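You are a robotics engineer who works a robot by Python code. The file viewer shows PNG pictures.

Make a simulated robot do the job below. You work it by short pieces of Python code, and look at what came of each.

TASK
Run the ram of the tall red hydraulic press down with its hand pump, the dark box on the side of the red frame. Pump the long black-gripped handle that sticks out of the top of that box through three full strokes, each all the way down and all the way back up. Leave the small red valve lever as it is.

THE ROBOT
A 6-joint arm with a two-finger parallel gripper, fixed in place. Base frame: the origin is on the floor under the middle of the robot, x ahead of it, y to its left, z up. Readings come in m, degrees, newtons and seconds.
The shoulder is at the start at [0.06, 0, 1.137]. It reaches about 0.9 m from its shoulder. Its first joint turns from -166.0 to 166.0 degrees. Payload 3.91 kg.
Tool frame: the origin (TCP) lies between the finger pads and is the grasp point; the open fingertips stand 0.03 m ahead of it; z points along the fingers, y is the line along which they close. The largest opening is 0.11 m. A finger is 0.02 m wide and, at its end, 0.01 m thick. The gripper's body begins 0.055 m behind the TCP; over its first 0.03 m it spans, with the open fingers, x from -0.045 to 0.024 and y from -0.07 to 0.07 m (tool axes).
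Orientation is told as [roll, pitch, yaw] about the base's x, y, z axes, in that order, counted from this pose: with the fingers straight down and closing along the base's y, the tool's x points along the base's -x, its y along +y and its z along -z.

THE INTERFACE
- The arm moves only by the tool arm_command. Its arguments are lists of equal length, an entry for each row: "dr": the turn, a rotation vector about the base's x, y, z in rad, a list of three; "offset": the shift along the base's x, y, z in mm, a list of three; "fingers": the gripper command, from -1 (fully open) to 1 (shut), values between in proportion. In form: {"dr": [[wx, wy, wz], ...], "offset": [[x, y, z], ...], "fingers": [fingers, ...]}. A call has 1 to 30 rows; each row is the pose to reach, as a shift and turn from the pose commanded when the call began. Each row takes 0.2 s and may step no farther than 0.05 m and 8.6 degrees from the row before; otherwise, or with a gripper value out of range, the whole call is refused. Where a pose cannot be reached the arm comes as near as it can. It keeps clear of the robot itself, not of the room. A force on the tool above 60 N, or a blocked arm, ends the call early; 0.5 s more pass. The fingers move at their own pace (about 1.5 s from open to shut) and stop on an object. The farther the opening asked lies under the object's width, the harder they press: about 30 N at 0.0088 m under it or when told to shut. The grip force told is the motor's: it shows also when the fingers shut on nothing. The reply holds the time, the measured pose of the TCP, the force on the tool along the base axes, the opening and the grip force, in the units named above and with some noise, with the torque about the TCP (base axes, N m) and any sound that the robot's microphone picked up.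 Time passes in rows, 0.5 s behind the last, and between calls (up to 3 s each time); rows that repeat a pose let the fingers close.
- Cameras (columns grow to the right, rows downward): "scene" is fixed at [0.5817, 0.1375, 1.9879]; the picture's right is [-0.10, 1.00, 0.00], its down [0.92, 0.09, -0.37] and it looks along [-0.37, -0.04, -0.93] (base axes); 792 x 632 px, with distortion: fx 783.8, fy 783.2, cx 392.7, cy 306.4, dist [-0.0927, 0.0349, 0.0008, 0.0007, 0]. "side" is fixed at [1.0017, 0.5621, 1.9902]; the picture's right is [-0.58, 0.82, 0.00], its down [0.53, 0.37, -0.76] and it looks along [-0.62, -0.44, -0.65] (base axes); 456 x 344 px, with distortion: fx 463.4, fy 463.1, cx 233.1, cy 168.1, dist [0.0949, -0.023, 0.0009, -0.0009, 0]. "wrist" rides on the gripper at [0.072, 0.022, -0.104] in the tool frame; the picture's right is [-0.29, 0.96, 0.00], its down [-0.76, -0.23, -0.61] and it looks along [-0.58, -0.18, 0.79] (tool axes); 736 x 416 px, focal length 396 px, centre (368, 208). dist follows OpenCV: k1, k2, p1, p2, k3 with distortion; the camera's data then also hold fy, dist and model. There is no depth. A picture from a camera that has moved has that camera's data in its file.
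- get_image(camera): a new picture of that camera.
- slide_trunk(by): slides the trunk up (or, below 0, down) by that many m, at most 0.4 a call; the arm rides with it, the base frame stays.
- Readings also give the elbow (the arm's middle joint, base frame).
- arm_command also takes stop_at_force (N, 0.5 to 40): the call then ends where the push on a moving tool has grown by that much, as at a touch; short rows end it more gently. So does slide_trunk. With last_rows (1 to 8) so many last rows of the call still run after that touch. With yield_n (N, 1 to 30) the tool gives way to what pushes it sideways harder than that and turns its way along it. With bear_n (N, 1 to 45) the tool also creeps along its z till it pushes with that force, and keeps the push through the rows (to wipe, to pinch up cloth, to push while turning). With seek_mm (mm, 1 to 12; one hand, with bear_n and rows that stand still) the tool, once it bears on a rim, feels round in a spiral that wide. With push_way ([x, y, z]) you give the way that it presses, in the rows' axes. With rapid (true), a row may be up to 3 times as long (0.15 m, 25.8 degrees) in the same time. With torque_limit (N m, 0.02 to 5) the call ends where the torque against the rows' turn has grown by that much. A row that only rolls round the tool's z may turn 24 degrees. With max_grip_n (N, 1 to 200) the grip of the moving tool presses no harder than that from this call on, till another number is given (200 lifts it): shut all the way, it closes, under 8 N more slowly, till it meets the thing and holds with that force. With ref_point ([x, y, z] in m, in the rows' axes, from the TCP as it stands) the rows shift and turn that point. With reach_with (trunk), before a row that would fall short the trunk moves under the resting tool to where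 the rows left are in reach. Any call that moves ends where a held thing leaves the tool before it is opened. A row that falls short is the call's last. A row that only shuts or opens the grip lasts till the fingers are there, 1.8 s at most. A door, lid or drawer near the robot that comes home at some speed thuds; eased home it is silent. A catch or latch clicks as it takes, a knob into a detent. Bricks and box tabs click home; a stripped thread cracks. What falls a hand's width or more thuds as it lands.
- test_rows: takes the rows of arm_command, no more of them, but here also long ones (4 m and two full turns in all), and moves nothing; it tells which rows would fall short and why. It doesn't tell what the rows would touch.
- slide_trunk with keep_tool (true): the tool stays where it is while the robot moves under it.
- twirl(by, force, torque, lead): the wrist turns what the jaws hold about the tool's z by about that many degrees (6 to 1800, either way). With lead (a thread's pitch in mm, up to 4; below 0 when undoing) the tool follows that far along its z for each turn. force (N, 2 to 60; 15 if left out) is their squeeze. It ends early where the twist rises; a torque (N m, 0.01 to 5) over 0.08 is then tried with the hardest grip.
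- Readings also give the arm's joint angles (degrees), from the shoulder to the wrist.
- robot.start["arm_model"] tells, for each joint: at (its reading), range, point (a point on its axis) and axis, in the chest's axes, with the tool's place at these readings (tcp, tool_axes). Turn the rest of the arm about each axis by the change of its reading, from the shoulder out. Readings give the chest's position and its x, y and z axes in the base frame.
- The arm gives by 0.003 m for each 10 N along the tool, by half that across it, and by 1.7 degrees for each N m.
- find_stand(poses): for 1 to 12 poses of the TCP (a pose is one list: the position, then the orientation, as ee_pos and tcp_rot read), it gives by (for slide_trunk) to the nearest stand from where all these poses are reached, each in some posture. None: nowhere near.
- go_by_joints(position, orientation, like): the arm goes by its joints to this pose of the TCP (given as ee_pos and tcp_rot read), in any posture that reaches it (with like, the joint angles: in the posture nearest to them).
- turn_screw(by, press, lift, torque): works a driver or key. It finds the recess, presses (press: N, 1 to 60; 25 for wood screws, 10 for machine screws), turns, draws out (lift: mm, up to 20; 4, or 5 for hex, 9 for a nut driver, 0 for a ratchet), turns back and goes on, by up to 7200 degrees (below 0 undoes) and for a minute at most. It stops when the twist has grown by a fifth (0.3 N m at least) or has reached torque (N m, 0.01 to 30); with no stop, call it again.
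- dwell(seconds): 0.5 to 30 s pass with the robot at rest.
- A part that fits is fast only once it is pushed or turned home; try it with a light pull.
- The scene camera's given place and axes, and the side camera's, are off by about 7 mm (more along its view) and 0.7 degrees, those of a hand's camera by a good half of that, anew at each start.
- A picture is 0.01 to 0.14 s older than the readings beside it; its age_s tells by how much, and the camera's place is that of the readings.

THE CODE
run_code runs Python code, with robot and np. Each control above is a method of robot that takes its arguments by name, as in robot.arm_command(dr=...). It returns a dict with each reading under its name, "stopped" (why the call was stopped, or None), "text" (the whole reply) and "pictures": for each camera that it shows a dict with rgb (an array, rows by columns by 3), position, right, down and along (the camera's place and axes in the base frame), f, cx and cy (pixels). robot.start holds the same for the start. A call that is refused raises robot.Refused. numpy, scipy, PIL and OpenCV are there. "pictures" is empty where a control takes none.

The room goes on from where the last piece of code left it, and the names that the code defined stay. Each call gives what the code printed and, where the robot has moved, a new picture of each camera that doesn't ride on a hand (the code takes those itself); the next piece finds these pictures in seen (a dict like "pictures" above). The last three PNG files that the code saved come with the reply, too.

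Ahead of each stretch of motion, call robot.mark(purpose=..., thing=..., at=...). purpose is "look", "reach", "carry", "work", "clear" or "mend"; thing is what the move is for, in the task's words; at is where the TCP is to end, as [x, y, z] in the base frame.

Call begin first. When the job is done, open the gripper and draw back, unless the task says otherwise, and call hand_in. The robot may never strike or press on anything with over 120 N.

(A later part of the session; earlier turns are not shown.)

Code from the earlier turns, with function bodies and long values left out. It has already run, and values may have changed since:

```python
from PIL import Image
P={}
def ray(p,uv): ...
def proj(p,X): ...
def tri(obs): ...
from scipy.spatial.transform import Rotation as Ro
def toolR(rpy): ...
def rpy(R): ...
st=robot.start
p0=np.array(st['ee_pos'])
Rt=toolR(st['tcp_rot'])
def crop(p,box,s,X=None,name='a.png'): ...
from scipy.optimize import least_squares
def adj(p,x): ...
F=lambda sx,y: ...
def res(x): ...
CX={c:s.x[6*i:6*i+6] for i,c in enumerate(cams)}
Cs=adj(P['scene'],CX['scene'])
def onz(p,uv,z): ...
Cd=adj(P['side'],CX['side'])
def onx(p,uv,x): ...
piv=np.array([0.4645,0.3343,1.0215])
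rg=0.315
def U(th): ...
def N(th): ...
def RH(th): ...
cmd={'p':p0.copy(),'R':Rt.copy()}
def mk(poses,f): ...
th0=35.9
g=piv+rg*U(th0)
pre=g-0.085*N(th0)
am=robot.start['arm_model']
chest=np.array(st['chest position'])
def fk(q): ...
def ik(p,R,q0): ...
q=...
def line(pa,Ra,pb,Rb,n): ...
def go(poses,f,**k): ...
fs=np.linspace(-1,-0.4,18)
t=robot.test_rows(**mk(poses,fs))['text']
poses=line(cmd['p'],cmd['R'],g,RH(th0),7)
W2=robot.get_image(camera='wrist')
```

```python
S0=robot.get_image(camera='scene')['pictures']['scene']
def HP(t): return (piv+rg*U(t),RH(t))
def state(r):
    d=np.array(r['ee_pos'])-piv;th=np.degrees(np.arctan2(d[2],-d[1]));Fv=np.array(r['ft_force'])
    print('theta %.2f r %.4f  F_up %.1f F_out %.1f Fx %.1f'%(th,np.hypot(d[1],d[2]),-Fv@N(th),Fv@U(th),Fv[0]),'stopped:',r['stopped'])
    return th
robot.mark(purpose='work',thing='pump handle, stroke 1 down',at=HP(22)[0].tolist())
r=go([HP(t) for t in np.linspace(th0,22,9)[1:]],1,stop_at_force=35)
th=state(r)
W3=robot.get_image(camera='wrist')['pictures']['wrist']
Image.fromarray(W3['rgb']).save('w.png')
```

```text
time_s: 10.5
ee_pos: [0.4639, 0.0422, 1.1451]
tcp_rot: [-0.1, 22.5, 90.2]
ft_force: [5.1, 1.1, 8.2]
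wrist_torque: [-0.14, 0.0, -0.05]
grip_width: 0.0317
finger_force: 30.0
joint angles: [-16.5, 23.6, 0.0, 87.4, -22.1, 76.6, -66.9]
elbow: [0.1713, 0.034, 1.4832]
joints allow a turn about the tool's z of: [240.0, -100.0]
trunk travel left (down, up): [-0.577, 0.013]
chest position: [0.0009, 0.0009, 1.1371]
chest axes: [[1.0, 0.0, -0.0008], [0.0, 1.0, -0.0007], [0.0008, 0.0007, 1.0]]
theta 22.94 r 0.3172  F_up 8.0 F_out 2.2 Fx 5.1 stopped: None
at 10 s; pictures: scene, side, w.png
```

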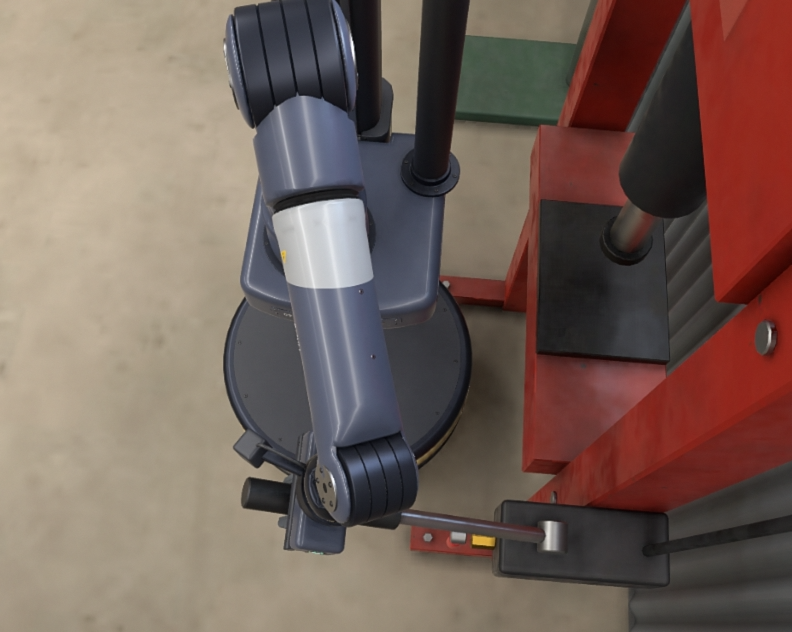

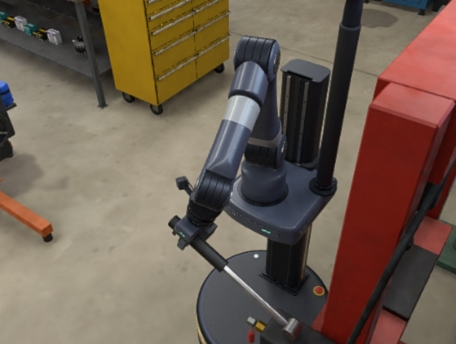

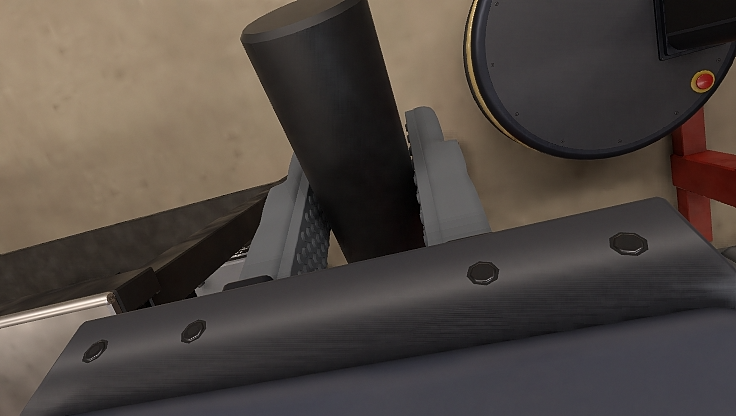

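```python
robot.mark(purpose='work',thing='pump handle, stroke 1 down',at=HP(-5)[0].tolist())
r=go([HP(t) for t in np.linspace(22,-12,21)[1:]],1,stop_at_force=20)
th=state(r)
W3=robot.get_image(camera='wrist')['pictures']['wrist']
Image.fromarray(W3['rgb']).save('w.png')
```

```text
time_s: 16.5
ee_pos: [0.4661, 0.0179, 1.0313]
tcp_rot: [-0.6, -1.1, 90.1]
ft_force: [-0.9, 0.3, 13.8]
wrist_torque: [-0.2, -0.14, -0.01]
grip_width: 0.0317
finger_force: 30.4
joint angles: [-1.8, 30.2, 0.0, 97.9, 1.4, 51.2, -89.1]
elbow: [0.2182, 0.0032, 1.4683]
joints allow a turn about the tool's z of: [260.0, -80.0]
trunk travel left (down, up): [-0.577, 0.013]
chest position: [-0.0007, 0.0003, 1.1358]
chest axes: [[1.0, 0.0002, 0.0001], [-0.0002, 1.0, -0.0005], [-0.0001, 0.0005, 1.0]]
stopped in row 15: the force on the tool changed by as much as was asked; the commanded pose now lies on the row's line, as far along as the tool got
theta 1.77 r 0.3166  F_up 13.8 F_out 0.1 Fx -0.9 stopped: stopped in row 15: the force on the tool changed by as much as was asked; the commanded pose now lies on the row's line, as far along as the tool got
at 17 s; pictures: scene, side, w.png
```

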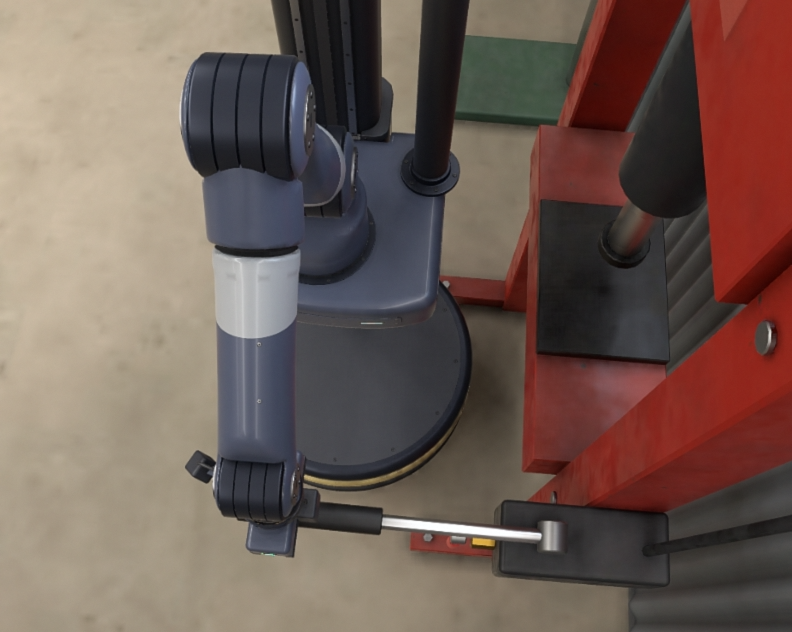

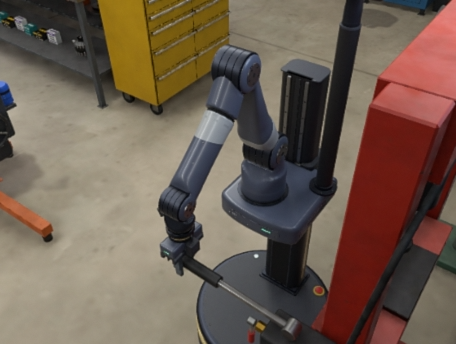

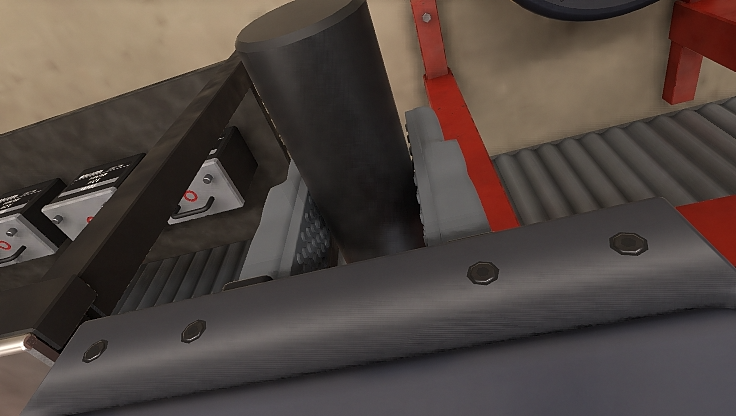

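```python
S1=robot.get_image(camera='scene')['pictures']['scene'];D1=robot.get_image(camera='side')['pictures']['side']
X=np.array([piv+a*U(t) for a in(0.1,.15,.197) for t in (5,0,-5)]+[piv])
crop(adj(S1,CX['scene']),(280,470,600,580),5,X,'sc.png')
crop(adj(D1,CX['side']),(150,230,320,344),8,X,'sd.png')
a=W2['pictures']['wrist']['rgb'][0:280,200:500];b=W3['rgb'][0:280,200:500]
Image.fromarray(np.hstack([a,b])).resize((1800,840),Image.LANCZOS).save('w.png')
```

```text
at 17 s; pictures: sc.png, sd.png, w.png
```

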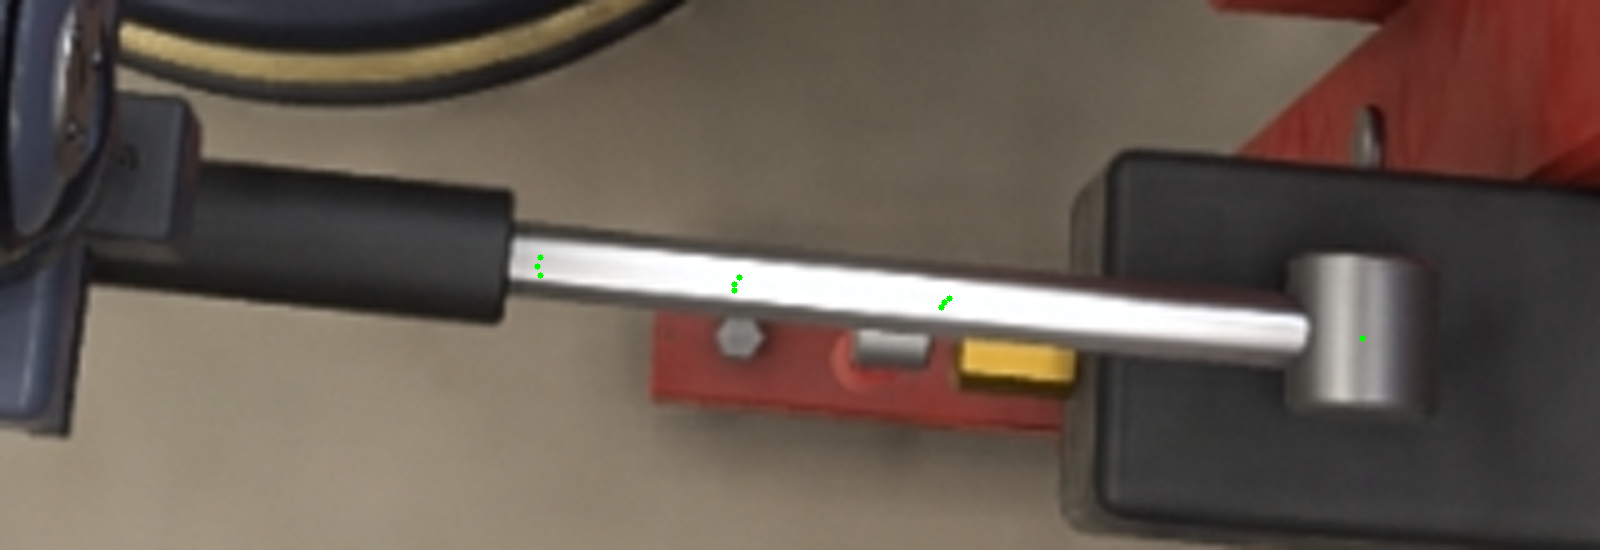

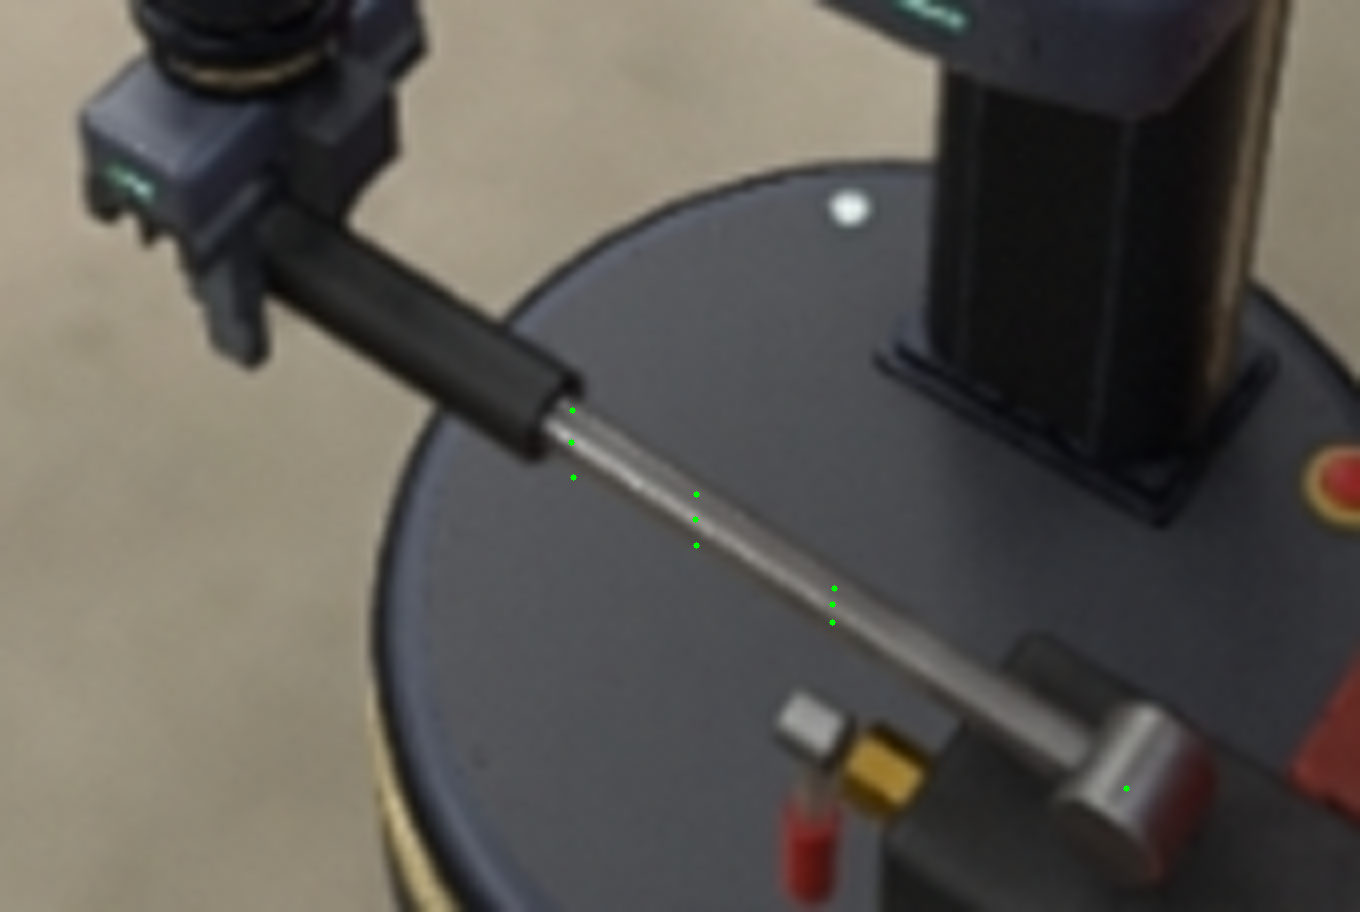

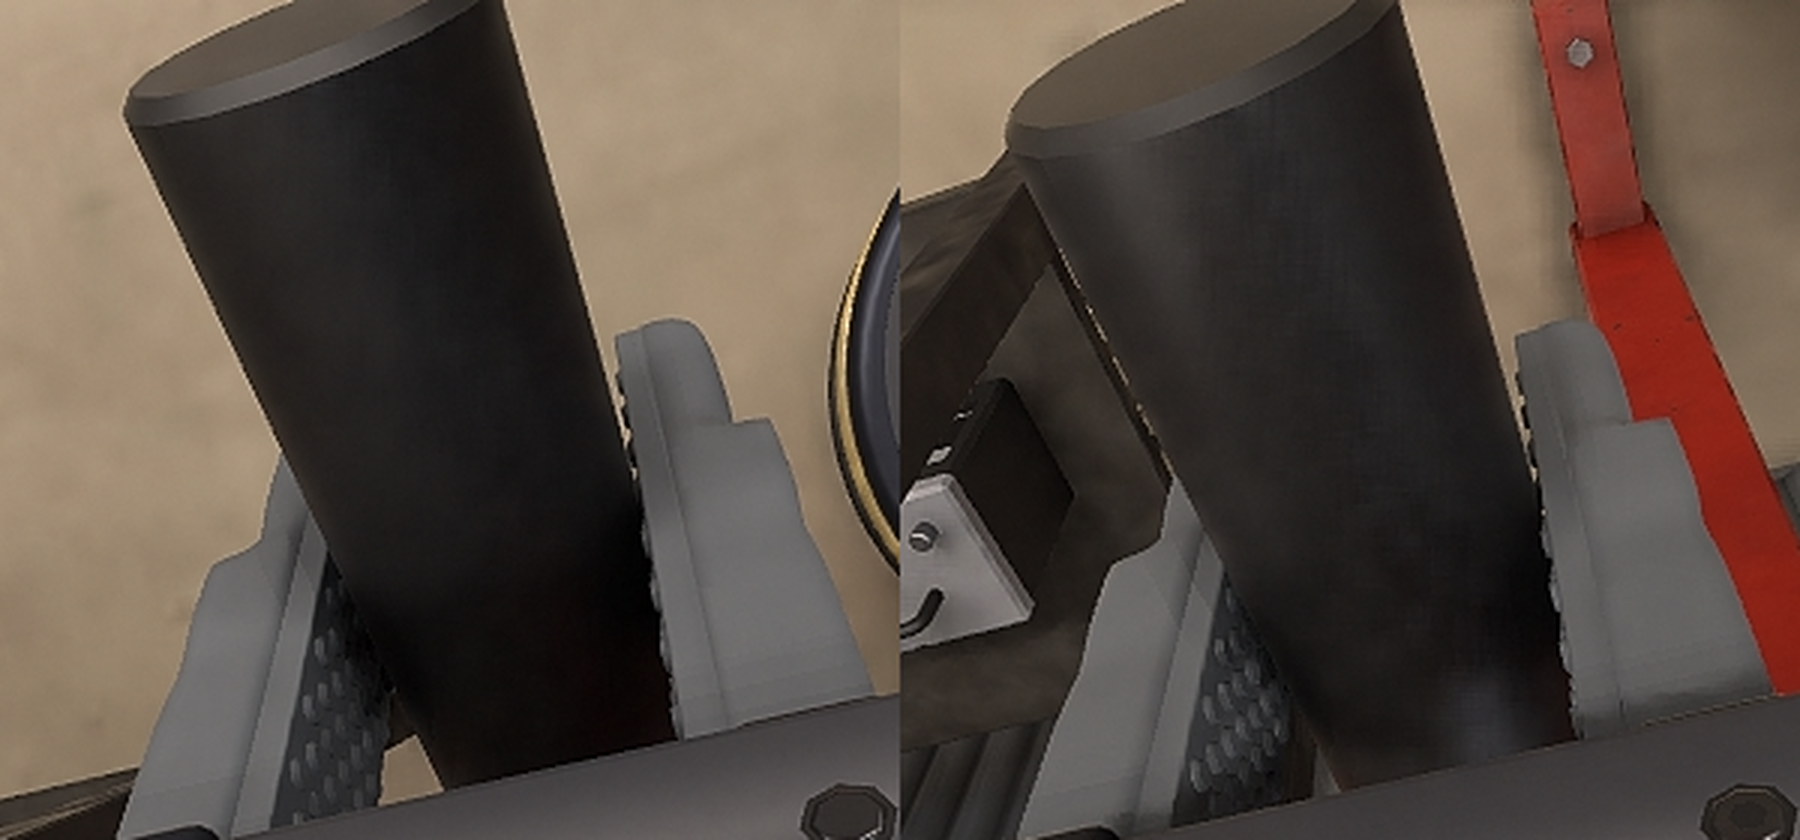

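```python
cmd['p']=HP(-1.8)[0]+np.array([0,0,0.010]);cmd['R']=RH(-1.8)
robot.mark(purpose='work',thing='pump handle, stroke 1 down',at=HP(1.5)[0].tolist())
r=go(line(cmd['p'],cmd['R'],HP(-2.6)[0],RH(0.5),4),1)
th=state(r)
W4=robot.get_image(camera='wrist')['pictures']['wrist']
S2=robot.get_image(camera='scene')['pictures']['scene'];D2=robot.get_image(camera='side')['pictures']['side']
crop(adj(D2,CX['side']),(150,230,320,344),8,X,'sd.png')
Image.fromarray(np.hstack([W3['rgb'][0:280,200:500],W4['rgb'][0:280,200:500]])).resize((1800,840),Image.LANCZOS).save('w.png')
Image.fromarray(np.hstack([s_['rgb'][190:290,580:680] for s_ in(S0,S1,S2)])).resize((1800,600),Image.LANCZOS).save('sc.png')
```

```text
time_s: 17.5
ee_pos: [0.4657, 0.0174, 1.0224]
tcp_rot: [-0.6, 0.3, 90.0]
ft_force: [-0.1, -5.4, 30.3]
wrist_torque: [0.05, -0.01, -0.03]
grip_width: 0.0318
finger_force: 30.2
joint angles: [-2.6, 31.3, 0.0, 98.1, -0.4, 50.0, -87.2]
elbow: [0.2223, 0.0067, 1.462]
joints allow a turn about the tool's z of: [260.0, -80.0]
trunk travel left (down, up): [-0.577, 0.013]
chest position: [0.0004, -0.0009, 1.1376]
chest axes: [[1.0, -0.0001, 0.0007], [0.0001, 1.0, 0.0], [-0.0007, 0.0, 1.0]]
theta 0.16 r 0.3169  F_up 30.3 F_out 5.5 Fx -0.1 stopped: None
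at 18 s; pictures: scene, side, sd.png, w.png, sc.png
```

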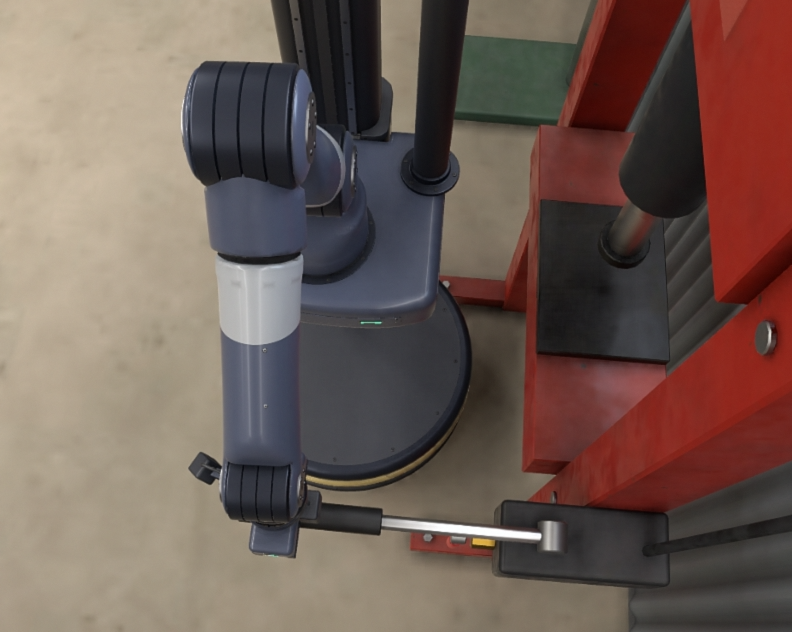

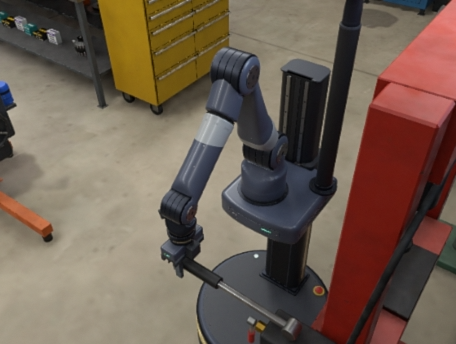

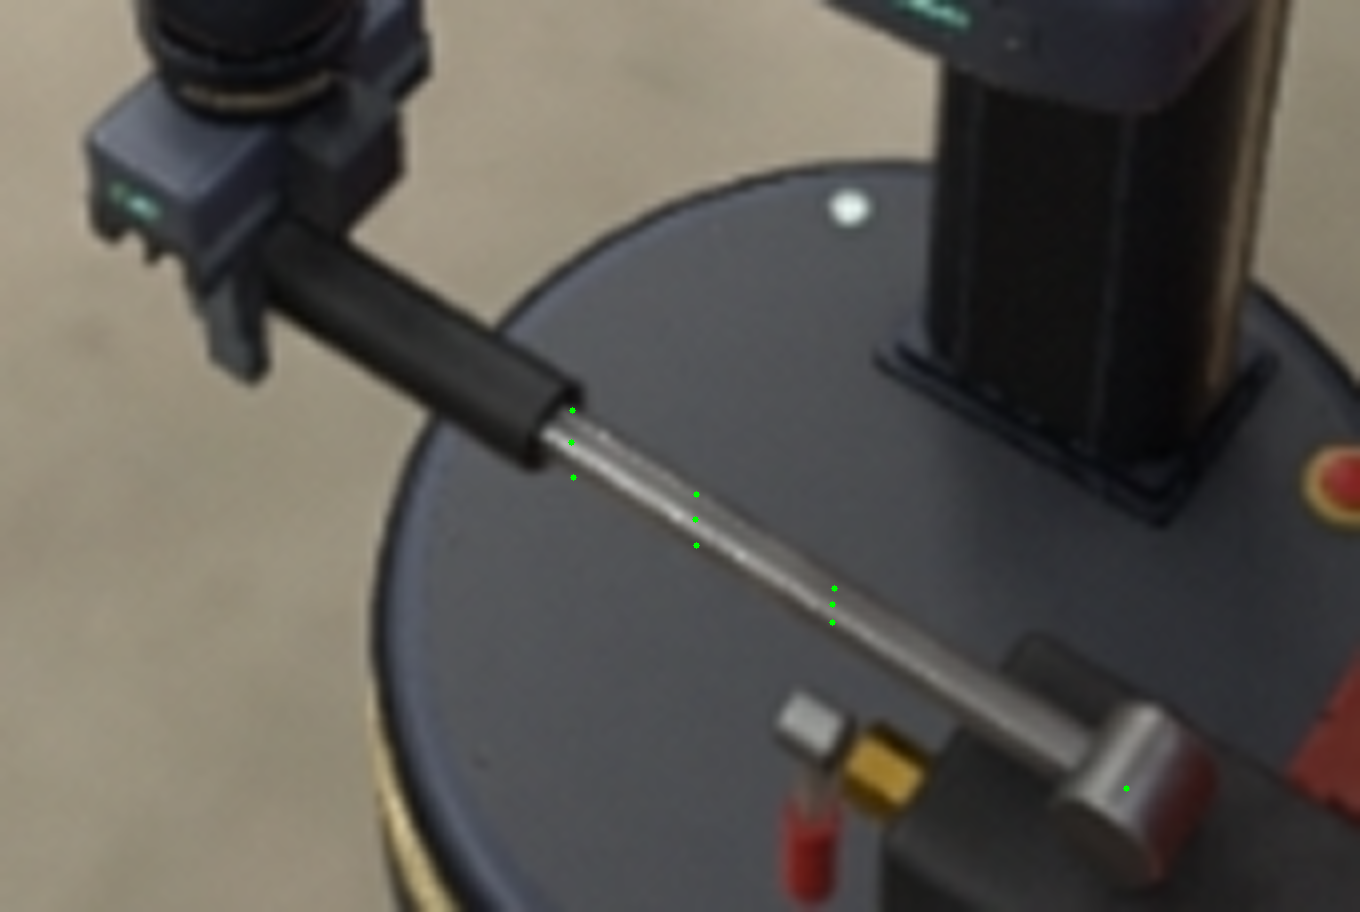

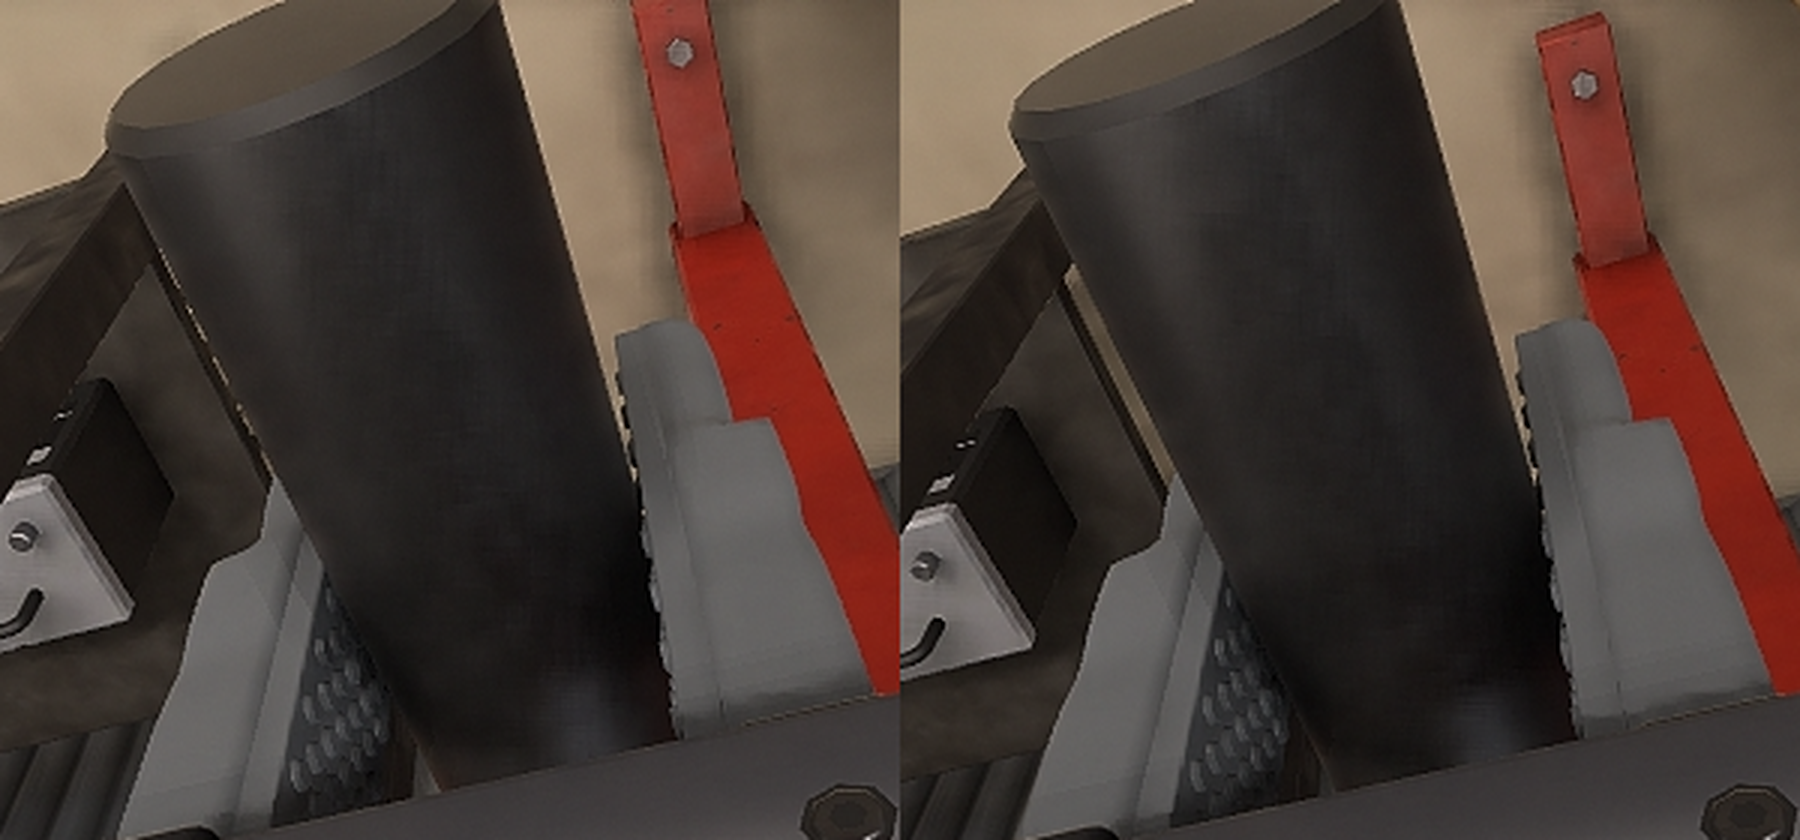

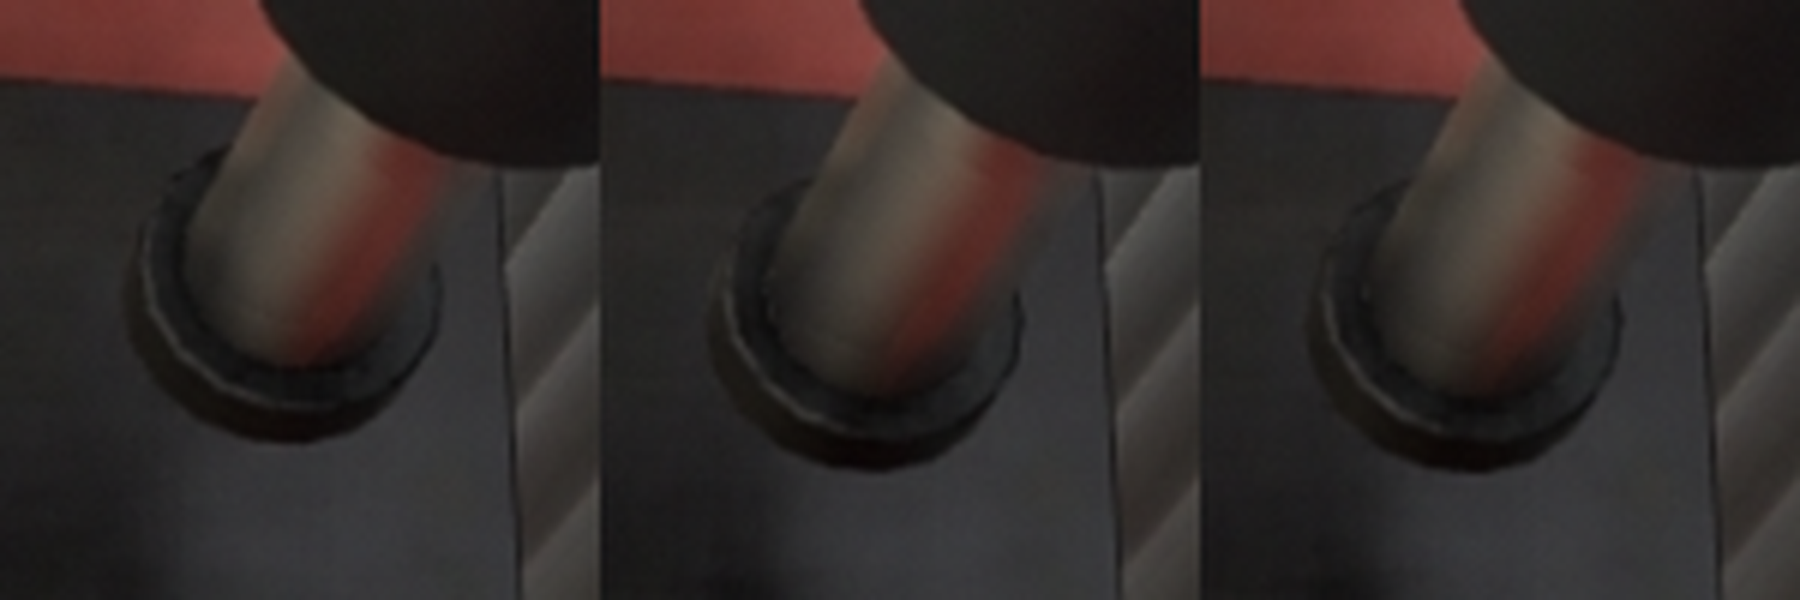

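```python
def arc(a,b,n,lo=0.5,hi=36.3):
    out=[]
    for i in range(1,n+1):
        t=i/n;s_=t*t*(3-2*t);th=a+(b-a)*s_
        out.append((piv+rg*U(th),RH(np.clip(th,lo,hi))))
    return out
robot.mark(purpose='work',thing='pump handle, stroke 1 up',at=HP(36.2)[0].tolist())
r=go(arc(-2.6,37.6,15),1)
th=state(r)
W5=robot.get_image(camera='wrist')['pictures']['wrist']
S3=robot.get_image(camera='scene')['pictures']['scene']
Image.fromarray(np.hstack([W2['pictures']['wrist']['rgb'][0:280,200:500],W5['rgb'][0:280,200:500]])).resize((1800,840),Image.LANCZOS).save('w.png')
Image.fromarray(np.vstack([s_['rgb'][450:570,250:580] for s_ in(S0,S3)])).resize((1320,960),Image.LANCZOS).save('sc.png')
```

```text
time_s: 21.0
ee_pos: [0.4655, 0.0773, 1.2064]
tcp_rot: [0.9, 36.4, 90.0]
ft_force: [4.7, -12.7, -27.8]
wrist_torque: [-0.01, 0.04, -0.07]
grip_width: 0.0322
finger_force: 29.6
joint angles: [-26.2, 25.6, 0.0, 77.5, -31.9, 94.7, -61.2]
elbow: [0.1757, 0.057, 1.4787]
joints allow a turn about the tool's z of: [230.0, -110.0]
trunk travel left (down, up): [-0.577, 0.013]
chest position: [0.0023, -0.0007, 1.1372]
chest axes: [[1.0, -0.0004, -0.0023], [0.0004, 1.0, 0.0003], [0.0023, -0.0003, 1.0]]
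theta 35.73 r 0.3166  F_up -30.0 F_out -5.9 Fx 4.7 stopped: None
at 21 s; pictures: scene, side, w.png, sc.png
```

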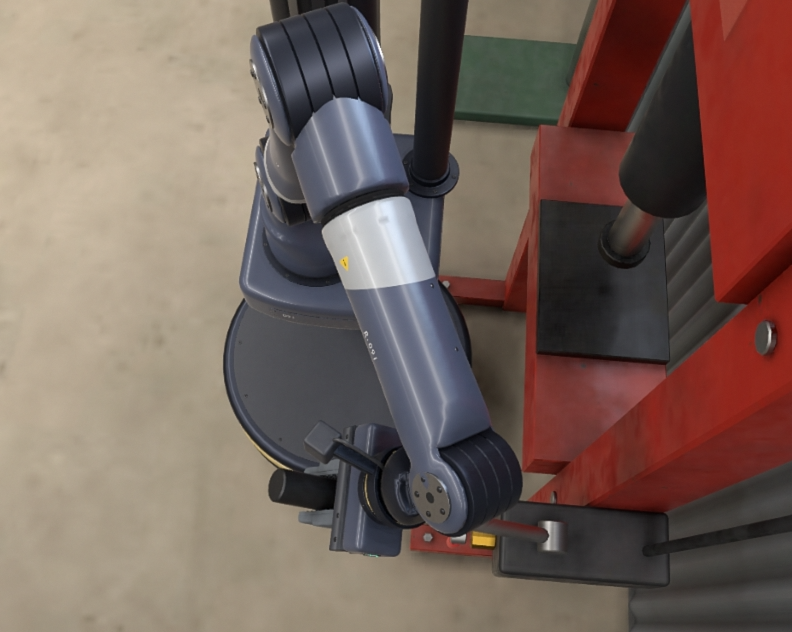

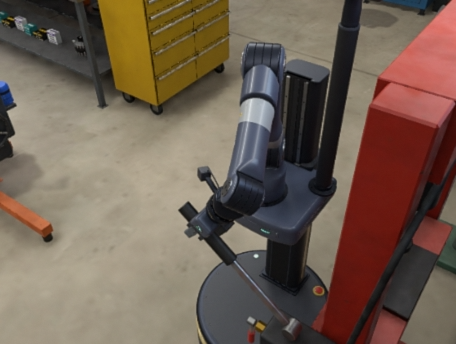

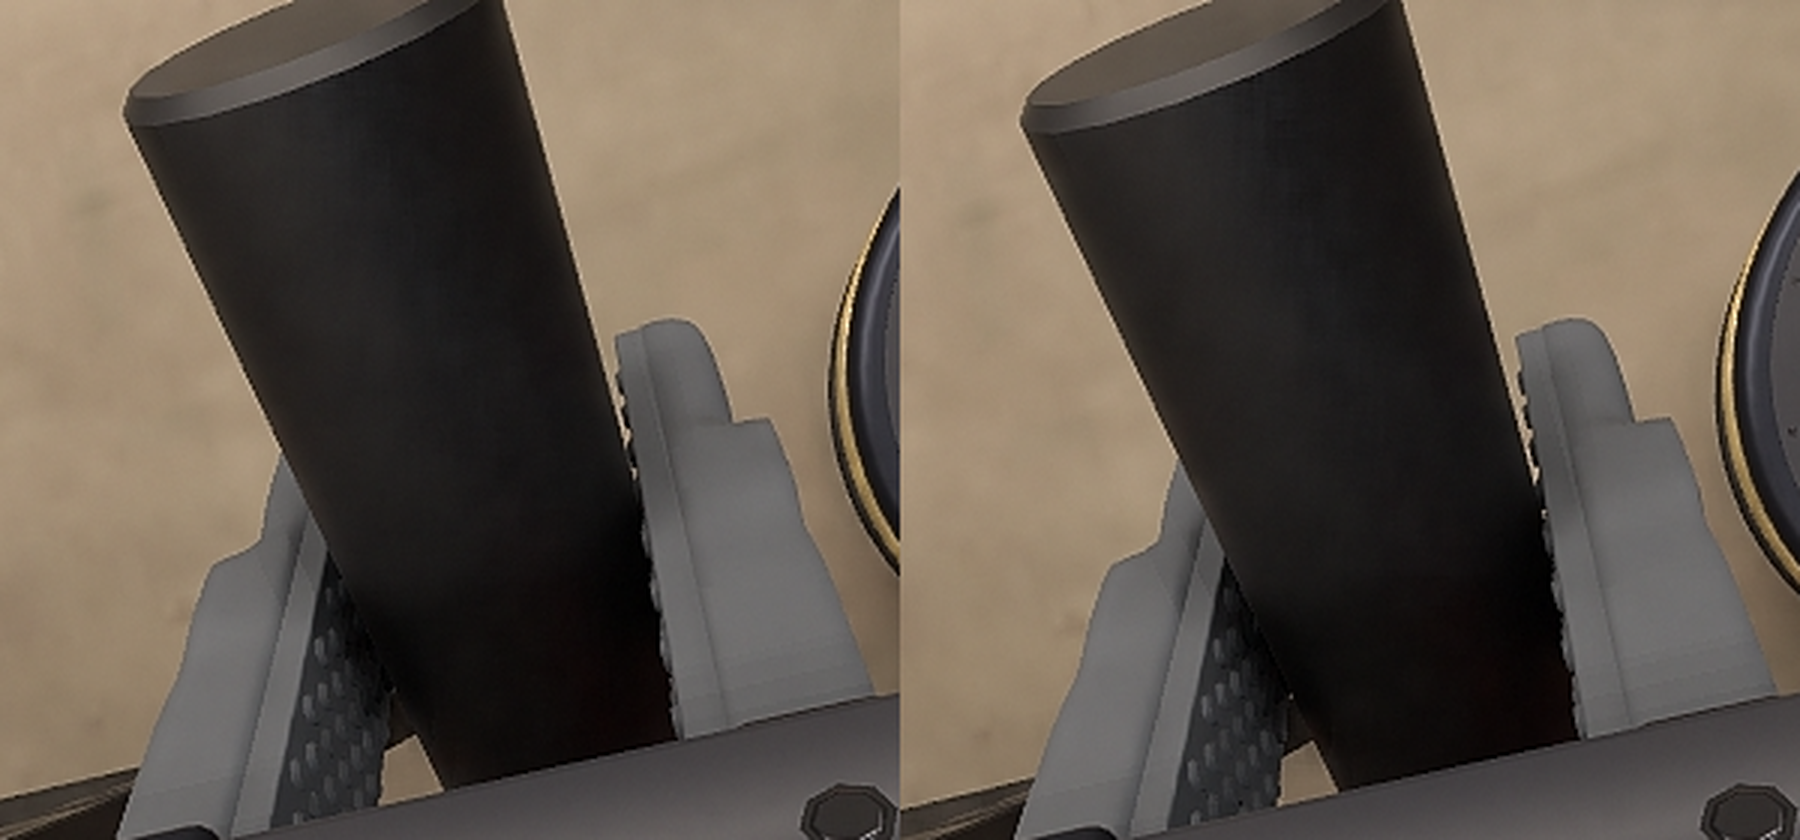

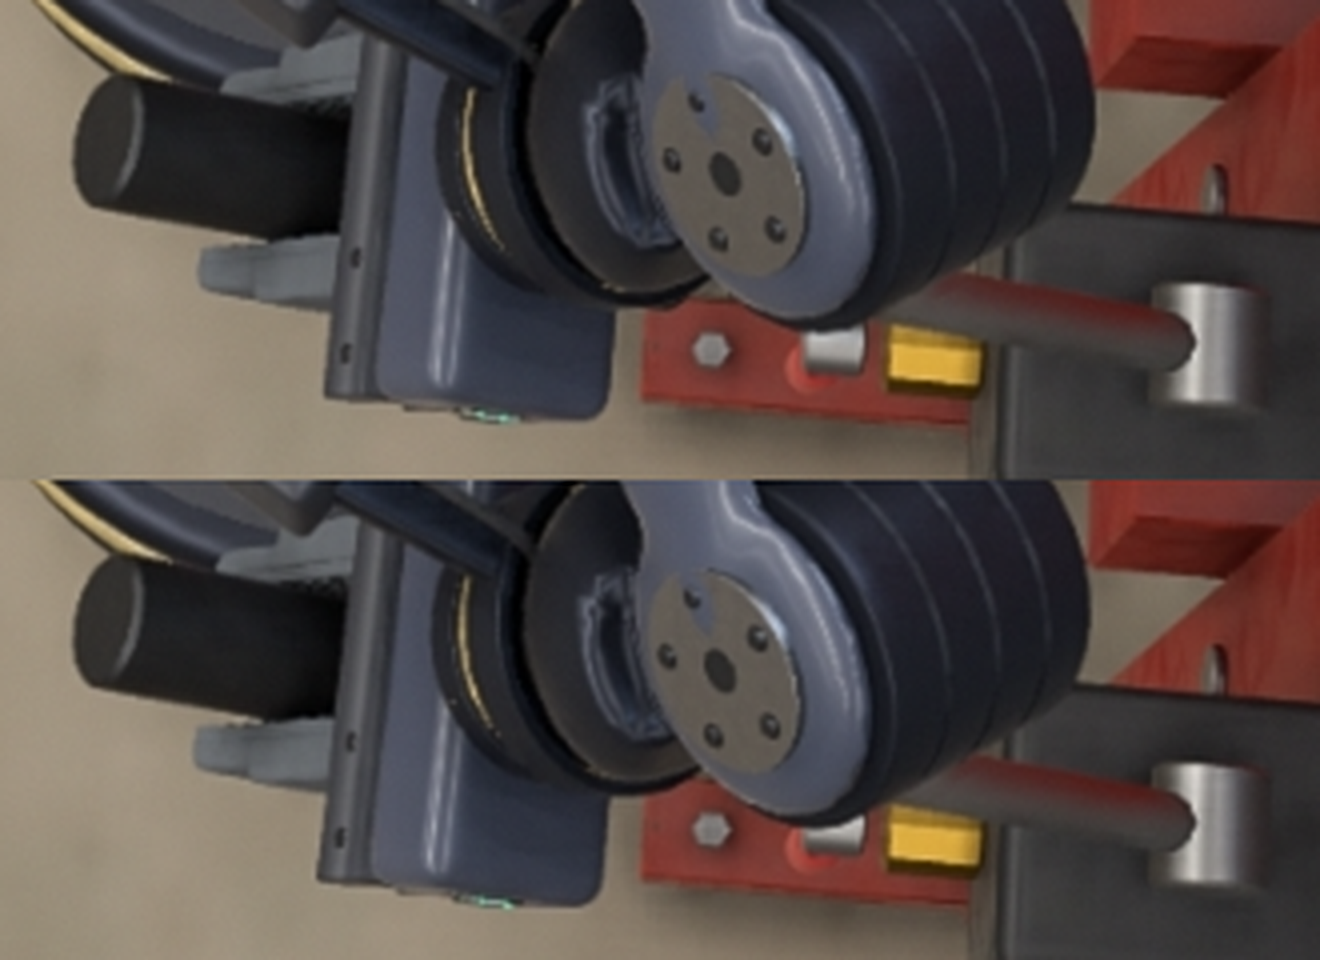

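```python
robot.mark(purpose='work',thing='pump handle, stroke 2 down',at=HP(0.2)[0].tolist())
r=go(arc(37.6,-2.5,19),1)
th=state(r)
S4=robot.get_image(camera='scene')['pictures']['scene']
W6=robot.get_image(camera='wrist')['pictures']['wrist']
if r['stopped'] is None and th<0.7:
    robot.mark(purpose='work',thing='pump handle, stroke 2 up',at=HP(35.8)[0].tolist())
    r=go(arc(-2.5,36.5,16,hi=35.9),1)
    th=state(r)
S5=robot.get_image(camera='scene')['pictures']['scene']
W7=robot.get_image(camera='wrist')['pictures']['wrist']
Image.fromarray(np.hstack([w['rgb'][0:280,200:500] for w in(W4,W6,W7)])).resize((1800,560),Image.LANCZOS).save('w.png')
Image.fromarray(np.hstack([s_['rgb'][190:290,580:680] for s_ in(S0,S3,S5)])).resize((1800,600),Image.LANCZOS).save('sc.png')
```

```text
time_s: 25.0
ee_pos: [0.4651, 0.0175, 1.023]
tcp_rot: [-0.5, 0.6, 90.1]
ft_force: [-0.4, -4.3, 29.3]
wrist_torque: [0.02, 0.0, -0.02]
grip_width: 0.0321
finger_force: 29.9
joint angles: [-2.7, 31.4, 0.0, 98.0, -0.8, 50.2, -86.9]
elbow: [0.2219, 0.0067, 1.465]
joints allow a turn about the tool's z of: [260.0, -80.0]
trunk travel left (down, up): [-0.577, 0.013]
chest position: [-0.0011, 0.0002, 1.1368]
chest axes: [[1.0, -0.0001, 0.0007], [0.0001, 1.0, -0.0001], [-0.0007, 0.0001, 1.0]]
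theta 0.27 r 0.3168  F_up 29.3 F_out 4.4 Fx -0.4 stopped: None
time_s: 28.6
ee_pos: [0.4641, 0.0753, 1.2052]
tcp_rot: [0.1, 35.8, 89.9]
ft_force: [0.5, -7.8, -16.0]
wrist_torque: [0.14, -0.06, 0.02]
grip_width: 0.0319
finger_force: 30.0
joint angles: [-25.9, 25.3, 0.0, 78.0, -31.7, 93.6, -61.2]
elbow: [0.1775, 0.0588, 1.4789]
joints allow a turn about the tool's z of: [230.0, -110.0]
trunk travel left (down, up): [-0.577, 0.013]
chest position: [0.0014, -0.0001, 1.1378]
chest axes: [[1.0, -0.0005, -0.0014], [0.0005, 1.0, -0.0001], [0.0014, 0.0001, 1.0]]
theta 35.35 r 0.3175  F_up -17.6 F_out -2.9 Fx 0.5 stopped: None
at 29 s; pictures: scene, side, w.png, sc.png
```

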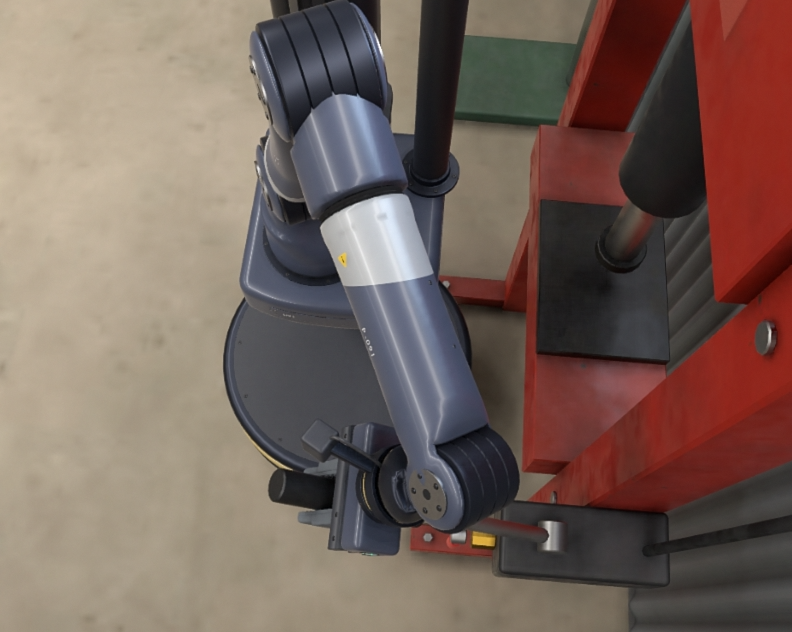

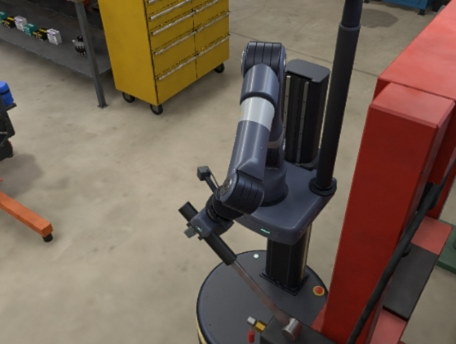

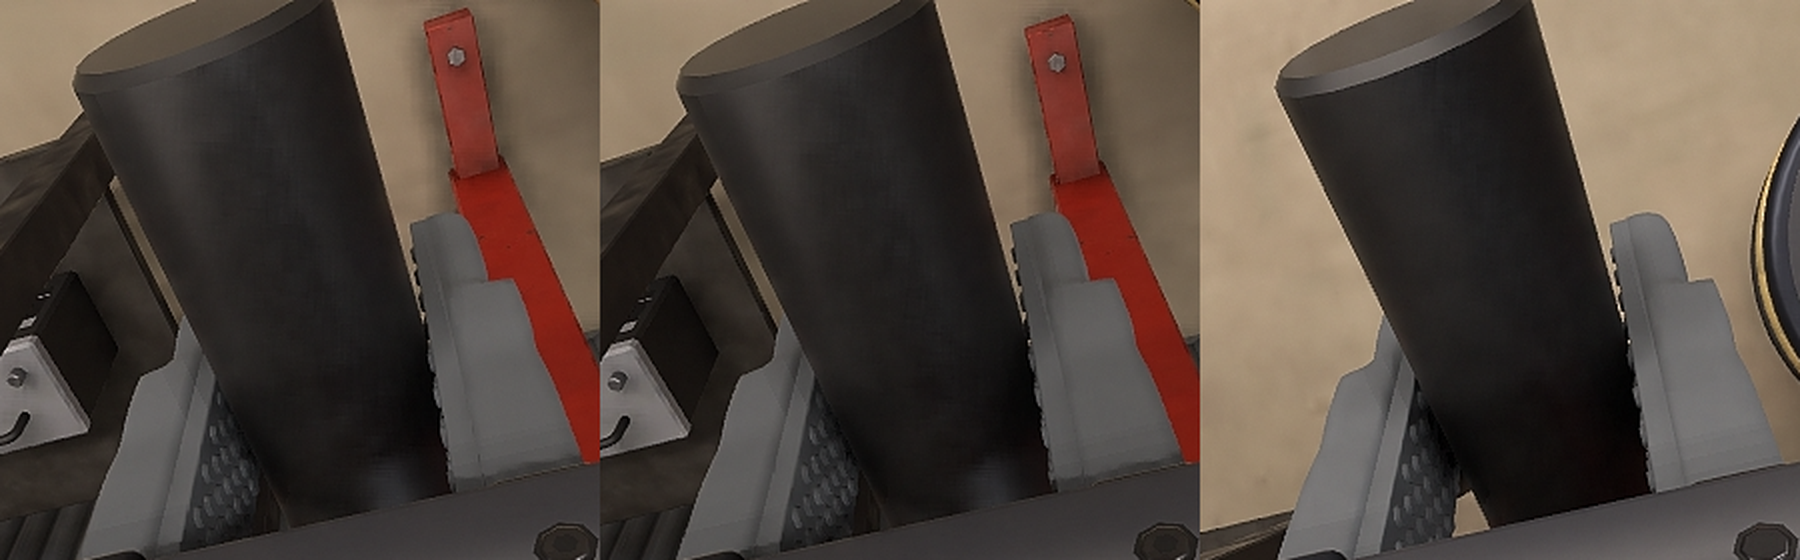

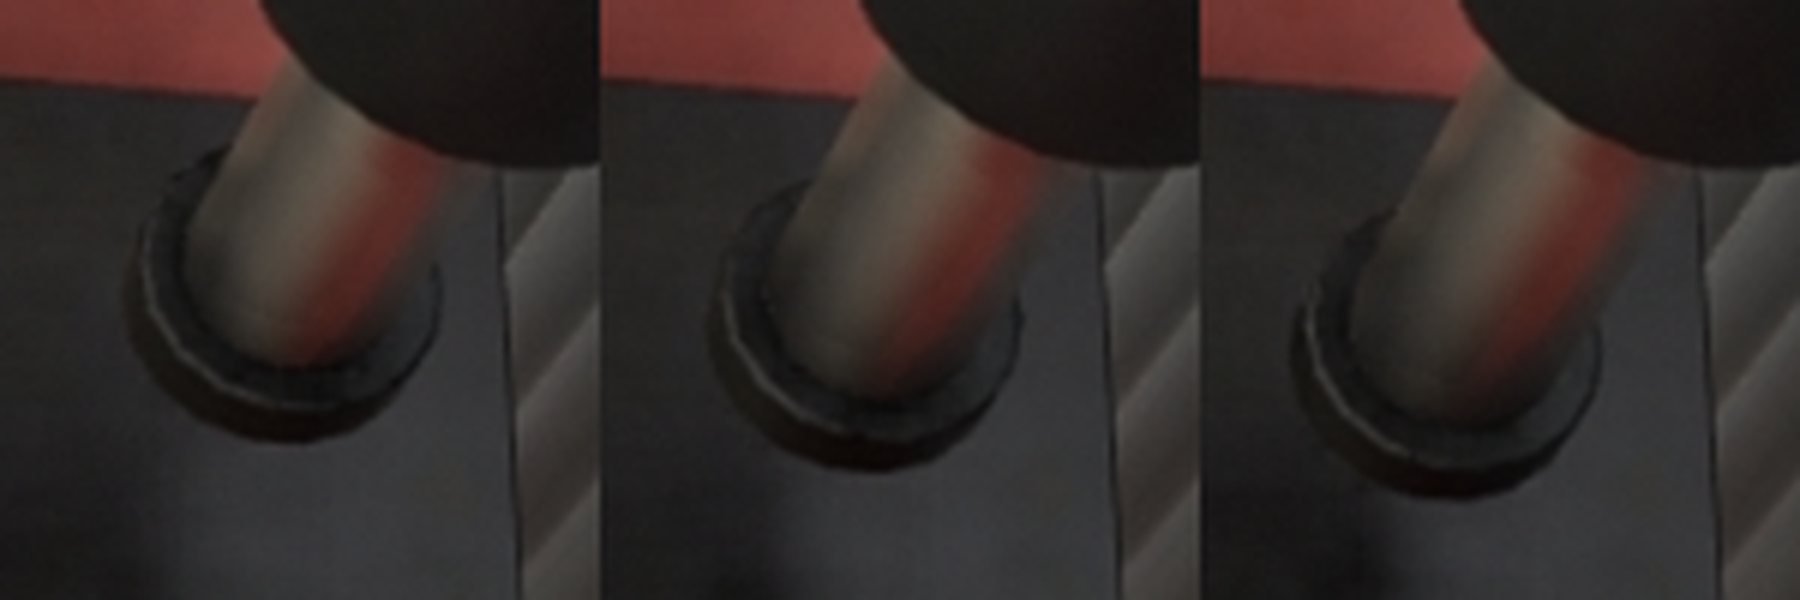

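```python
robot.mark(purpose='work',thing='pump handle, stroke 3 down',at=HP(0.2)[0].tolist())
r=go(arc(36.5,-2.5,19,hi=35.9),1)
th=state(r)
if r['stopped'] is None and th<0.7:
    robot.mark(purpose='work',thing='pump handle, stroke 3 up',at=HP(35.5)[0].tolist())
    r=go(arc(-2.5,36.0,16,hi=35.9),1)
    th=state(r)
S6=robot.get_image(camera='scene')['pictures']['scene']
Image.fromarray(np.hstack([s_['rgb'][190:290,580:680] for s_ in(S0,S3,S5,S6)])).resize((2000,500),Image.LANCZOS).save('sc.png')
```

```text
time_s: 32.6
ee_pos: [0.4656, 0.0171, 1.0215]
tcp_rot: [-0.5, 0.5, 90.1]
ft_force: [-0.5, -4.7, 27.5]
wrist_torque: [0.04, 0.03, -0.01]
grip_width: 0.0319
finger_force: 30.1
joint angles: [-2.5, 31.4, 0.0, 98.1, -0.6, 50.1, -87.2]
elbow: [0.2247, 0.0061, 1.4625]
joints allow a turn about the tool's z of: [260.0, -80.0]
trunk travel left (down, up): [-0.577, 0.013]
chest position: [-0.0007, 0.0007, 1.1378]
chest axes: [[1.0, 0.0, 0.0005], [0.0, 1.0, -0.0001], [-0.0005, 0.0001, 1.0]]
theta 0.00 r 0.3172  F_up 27.5 F_out 4.7 Fx -0.5 stopped: None
time_s: 36.1
ee_pos: [0.4651, 0.0748, 1.205]
tcp_rot: [0.1, 35.6, 89.7]
ft_force: [2.5, -5.8, -13.5]
wrist_torque: [0.21, -0.02, 0.01]
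grip_width: 0.0319
finger_force: 30.1
joint angles: [-25.7, 25.2, 0.0, 78.2, -31.7, 93.4, -61.2]
elbow: [0.1776, 0.0561, 1.4795]
joints allow a turn about the tool's z of: [230.0, -110.0]
trunk travel left (down, up): [-0.577, 0.013]
chest position: [0.0017, 0.0002, 1.1359]
chest axes: [[1.0, -0.0005, -0.0015], [0.0005, 1.0, -0.0003], [0.0015, 0.0003, 1.0]]
theta 35.27 r 0.3178  F_up -14.4 F_out -3.1 Fx 2.5 stopped: None
at 36 s; pictures: scene, side, sc.png
```

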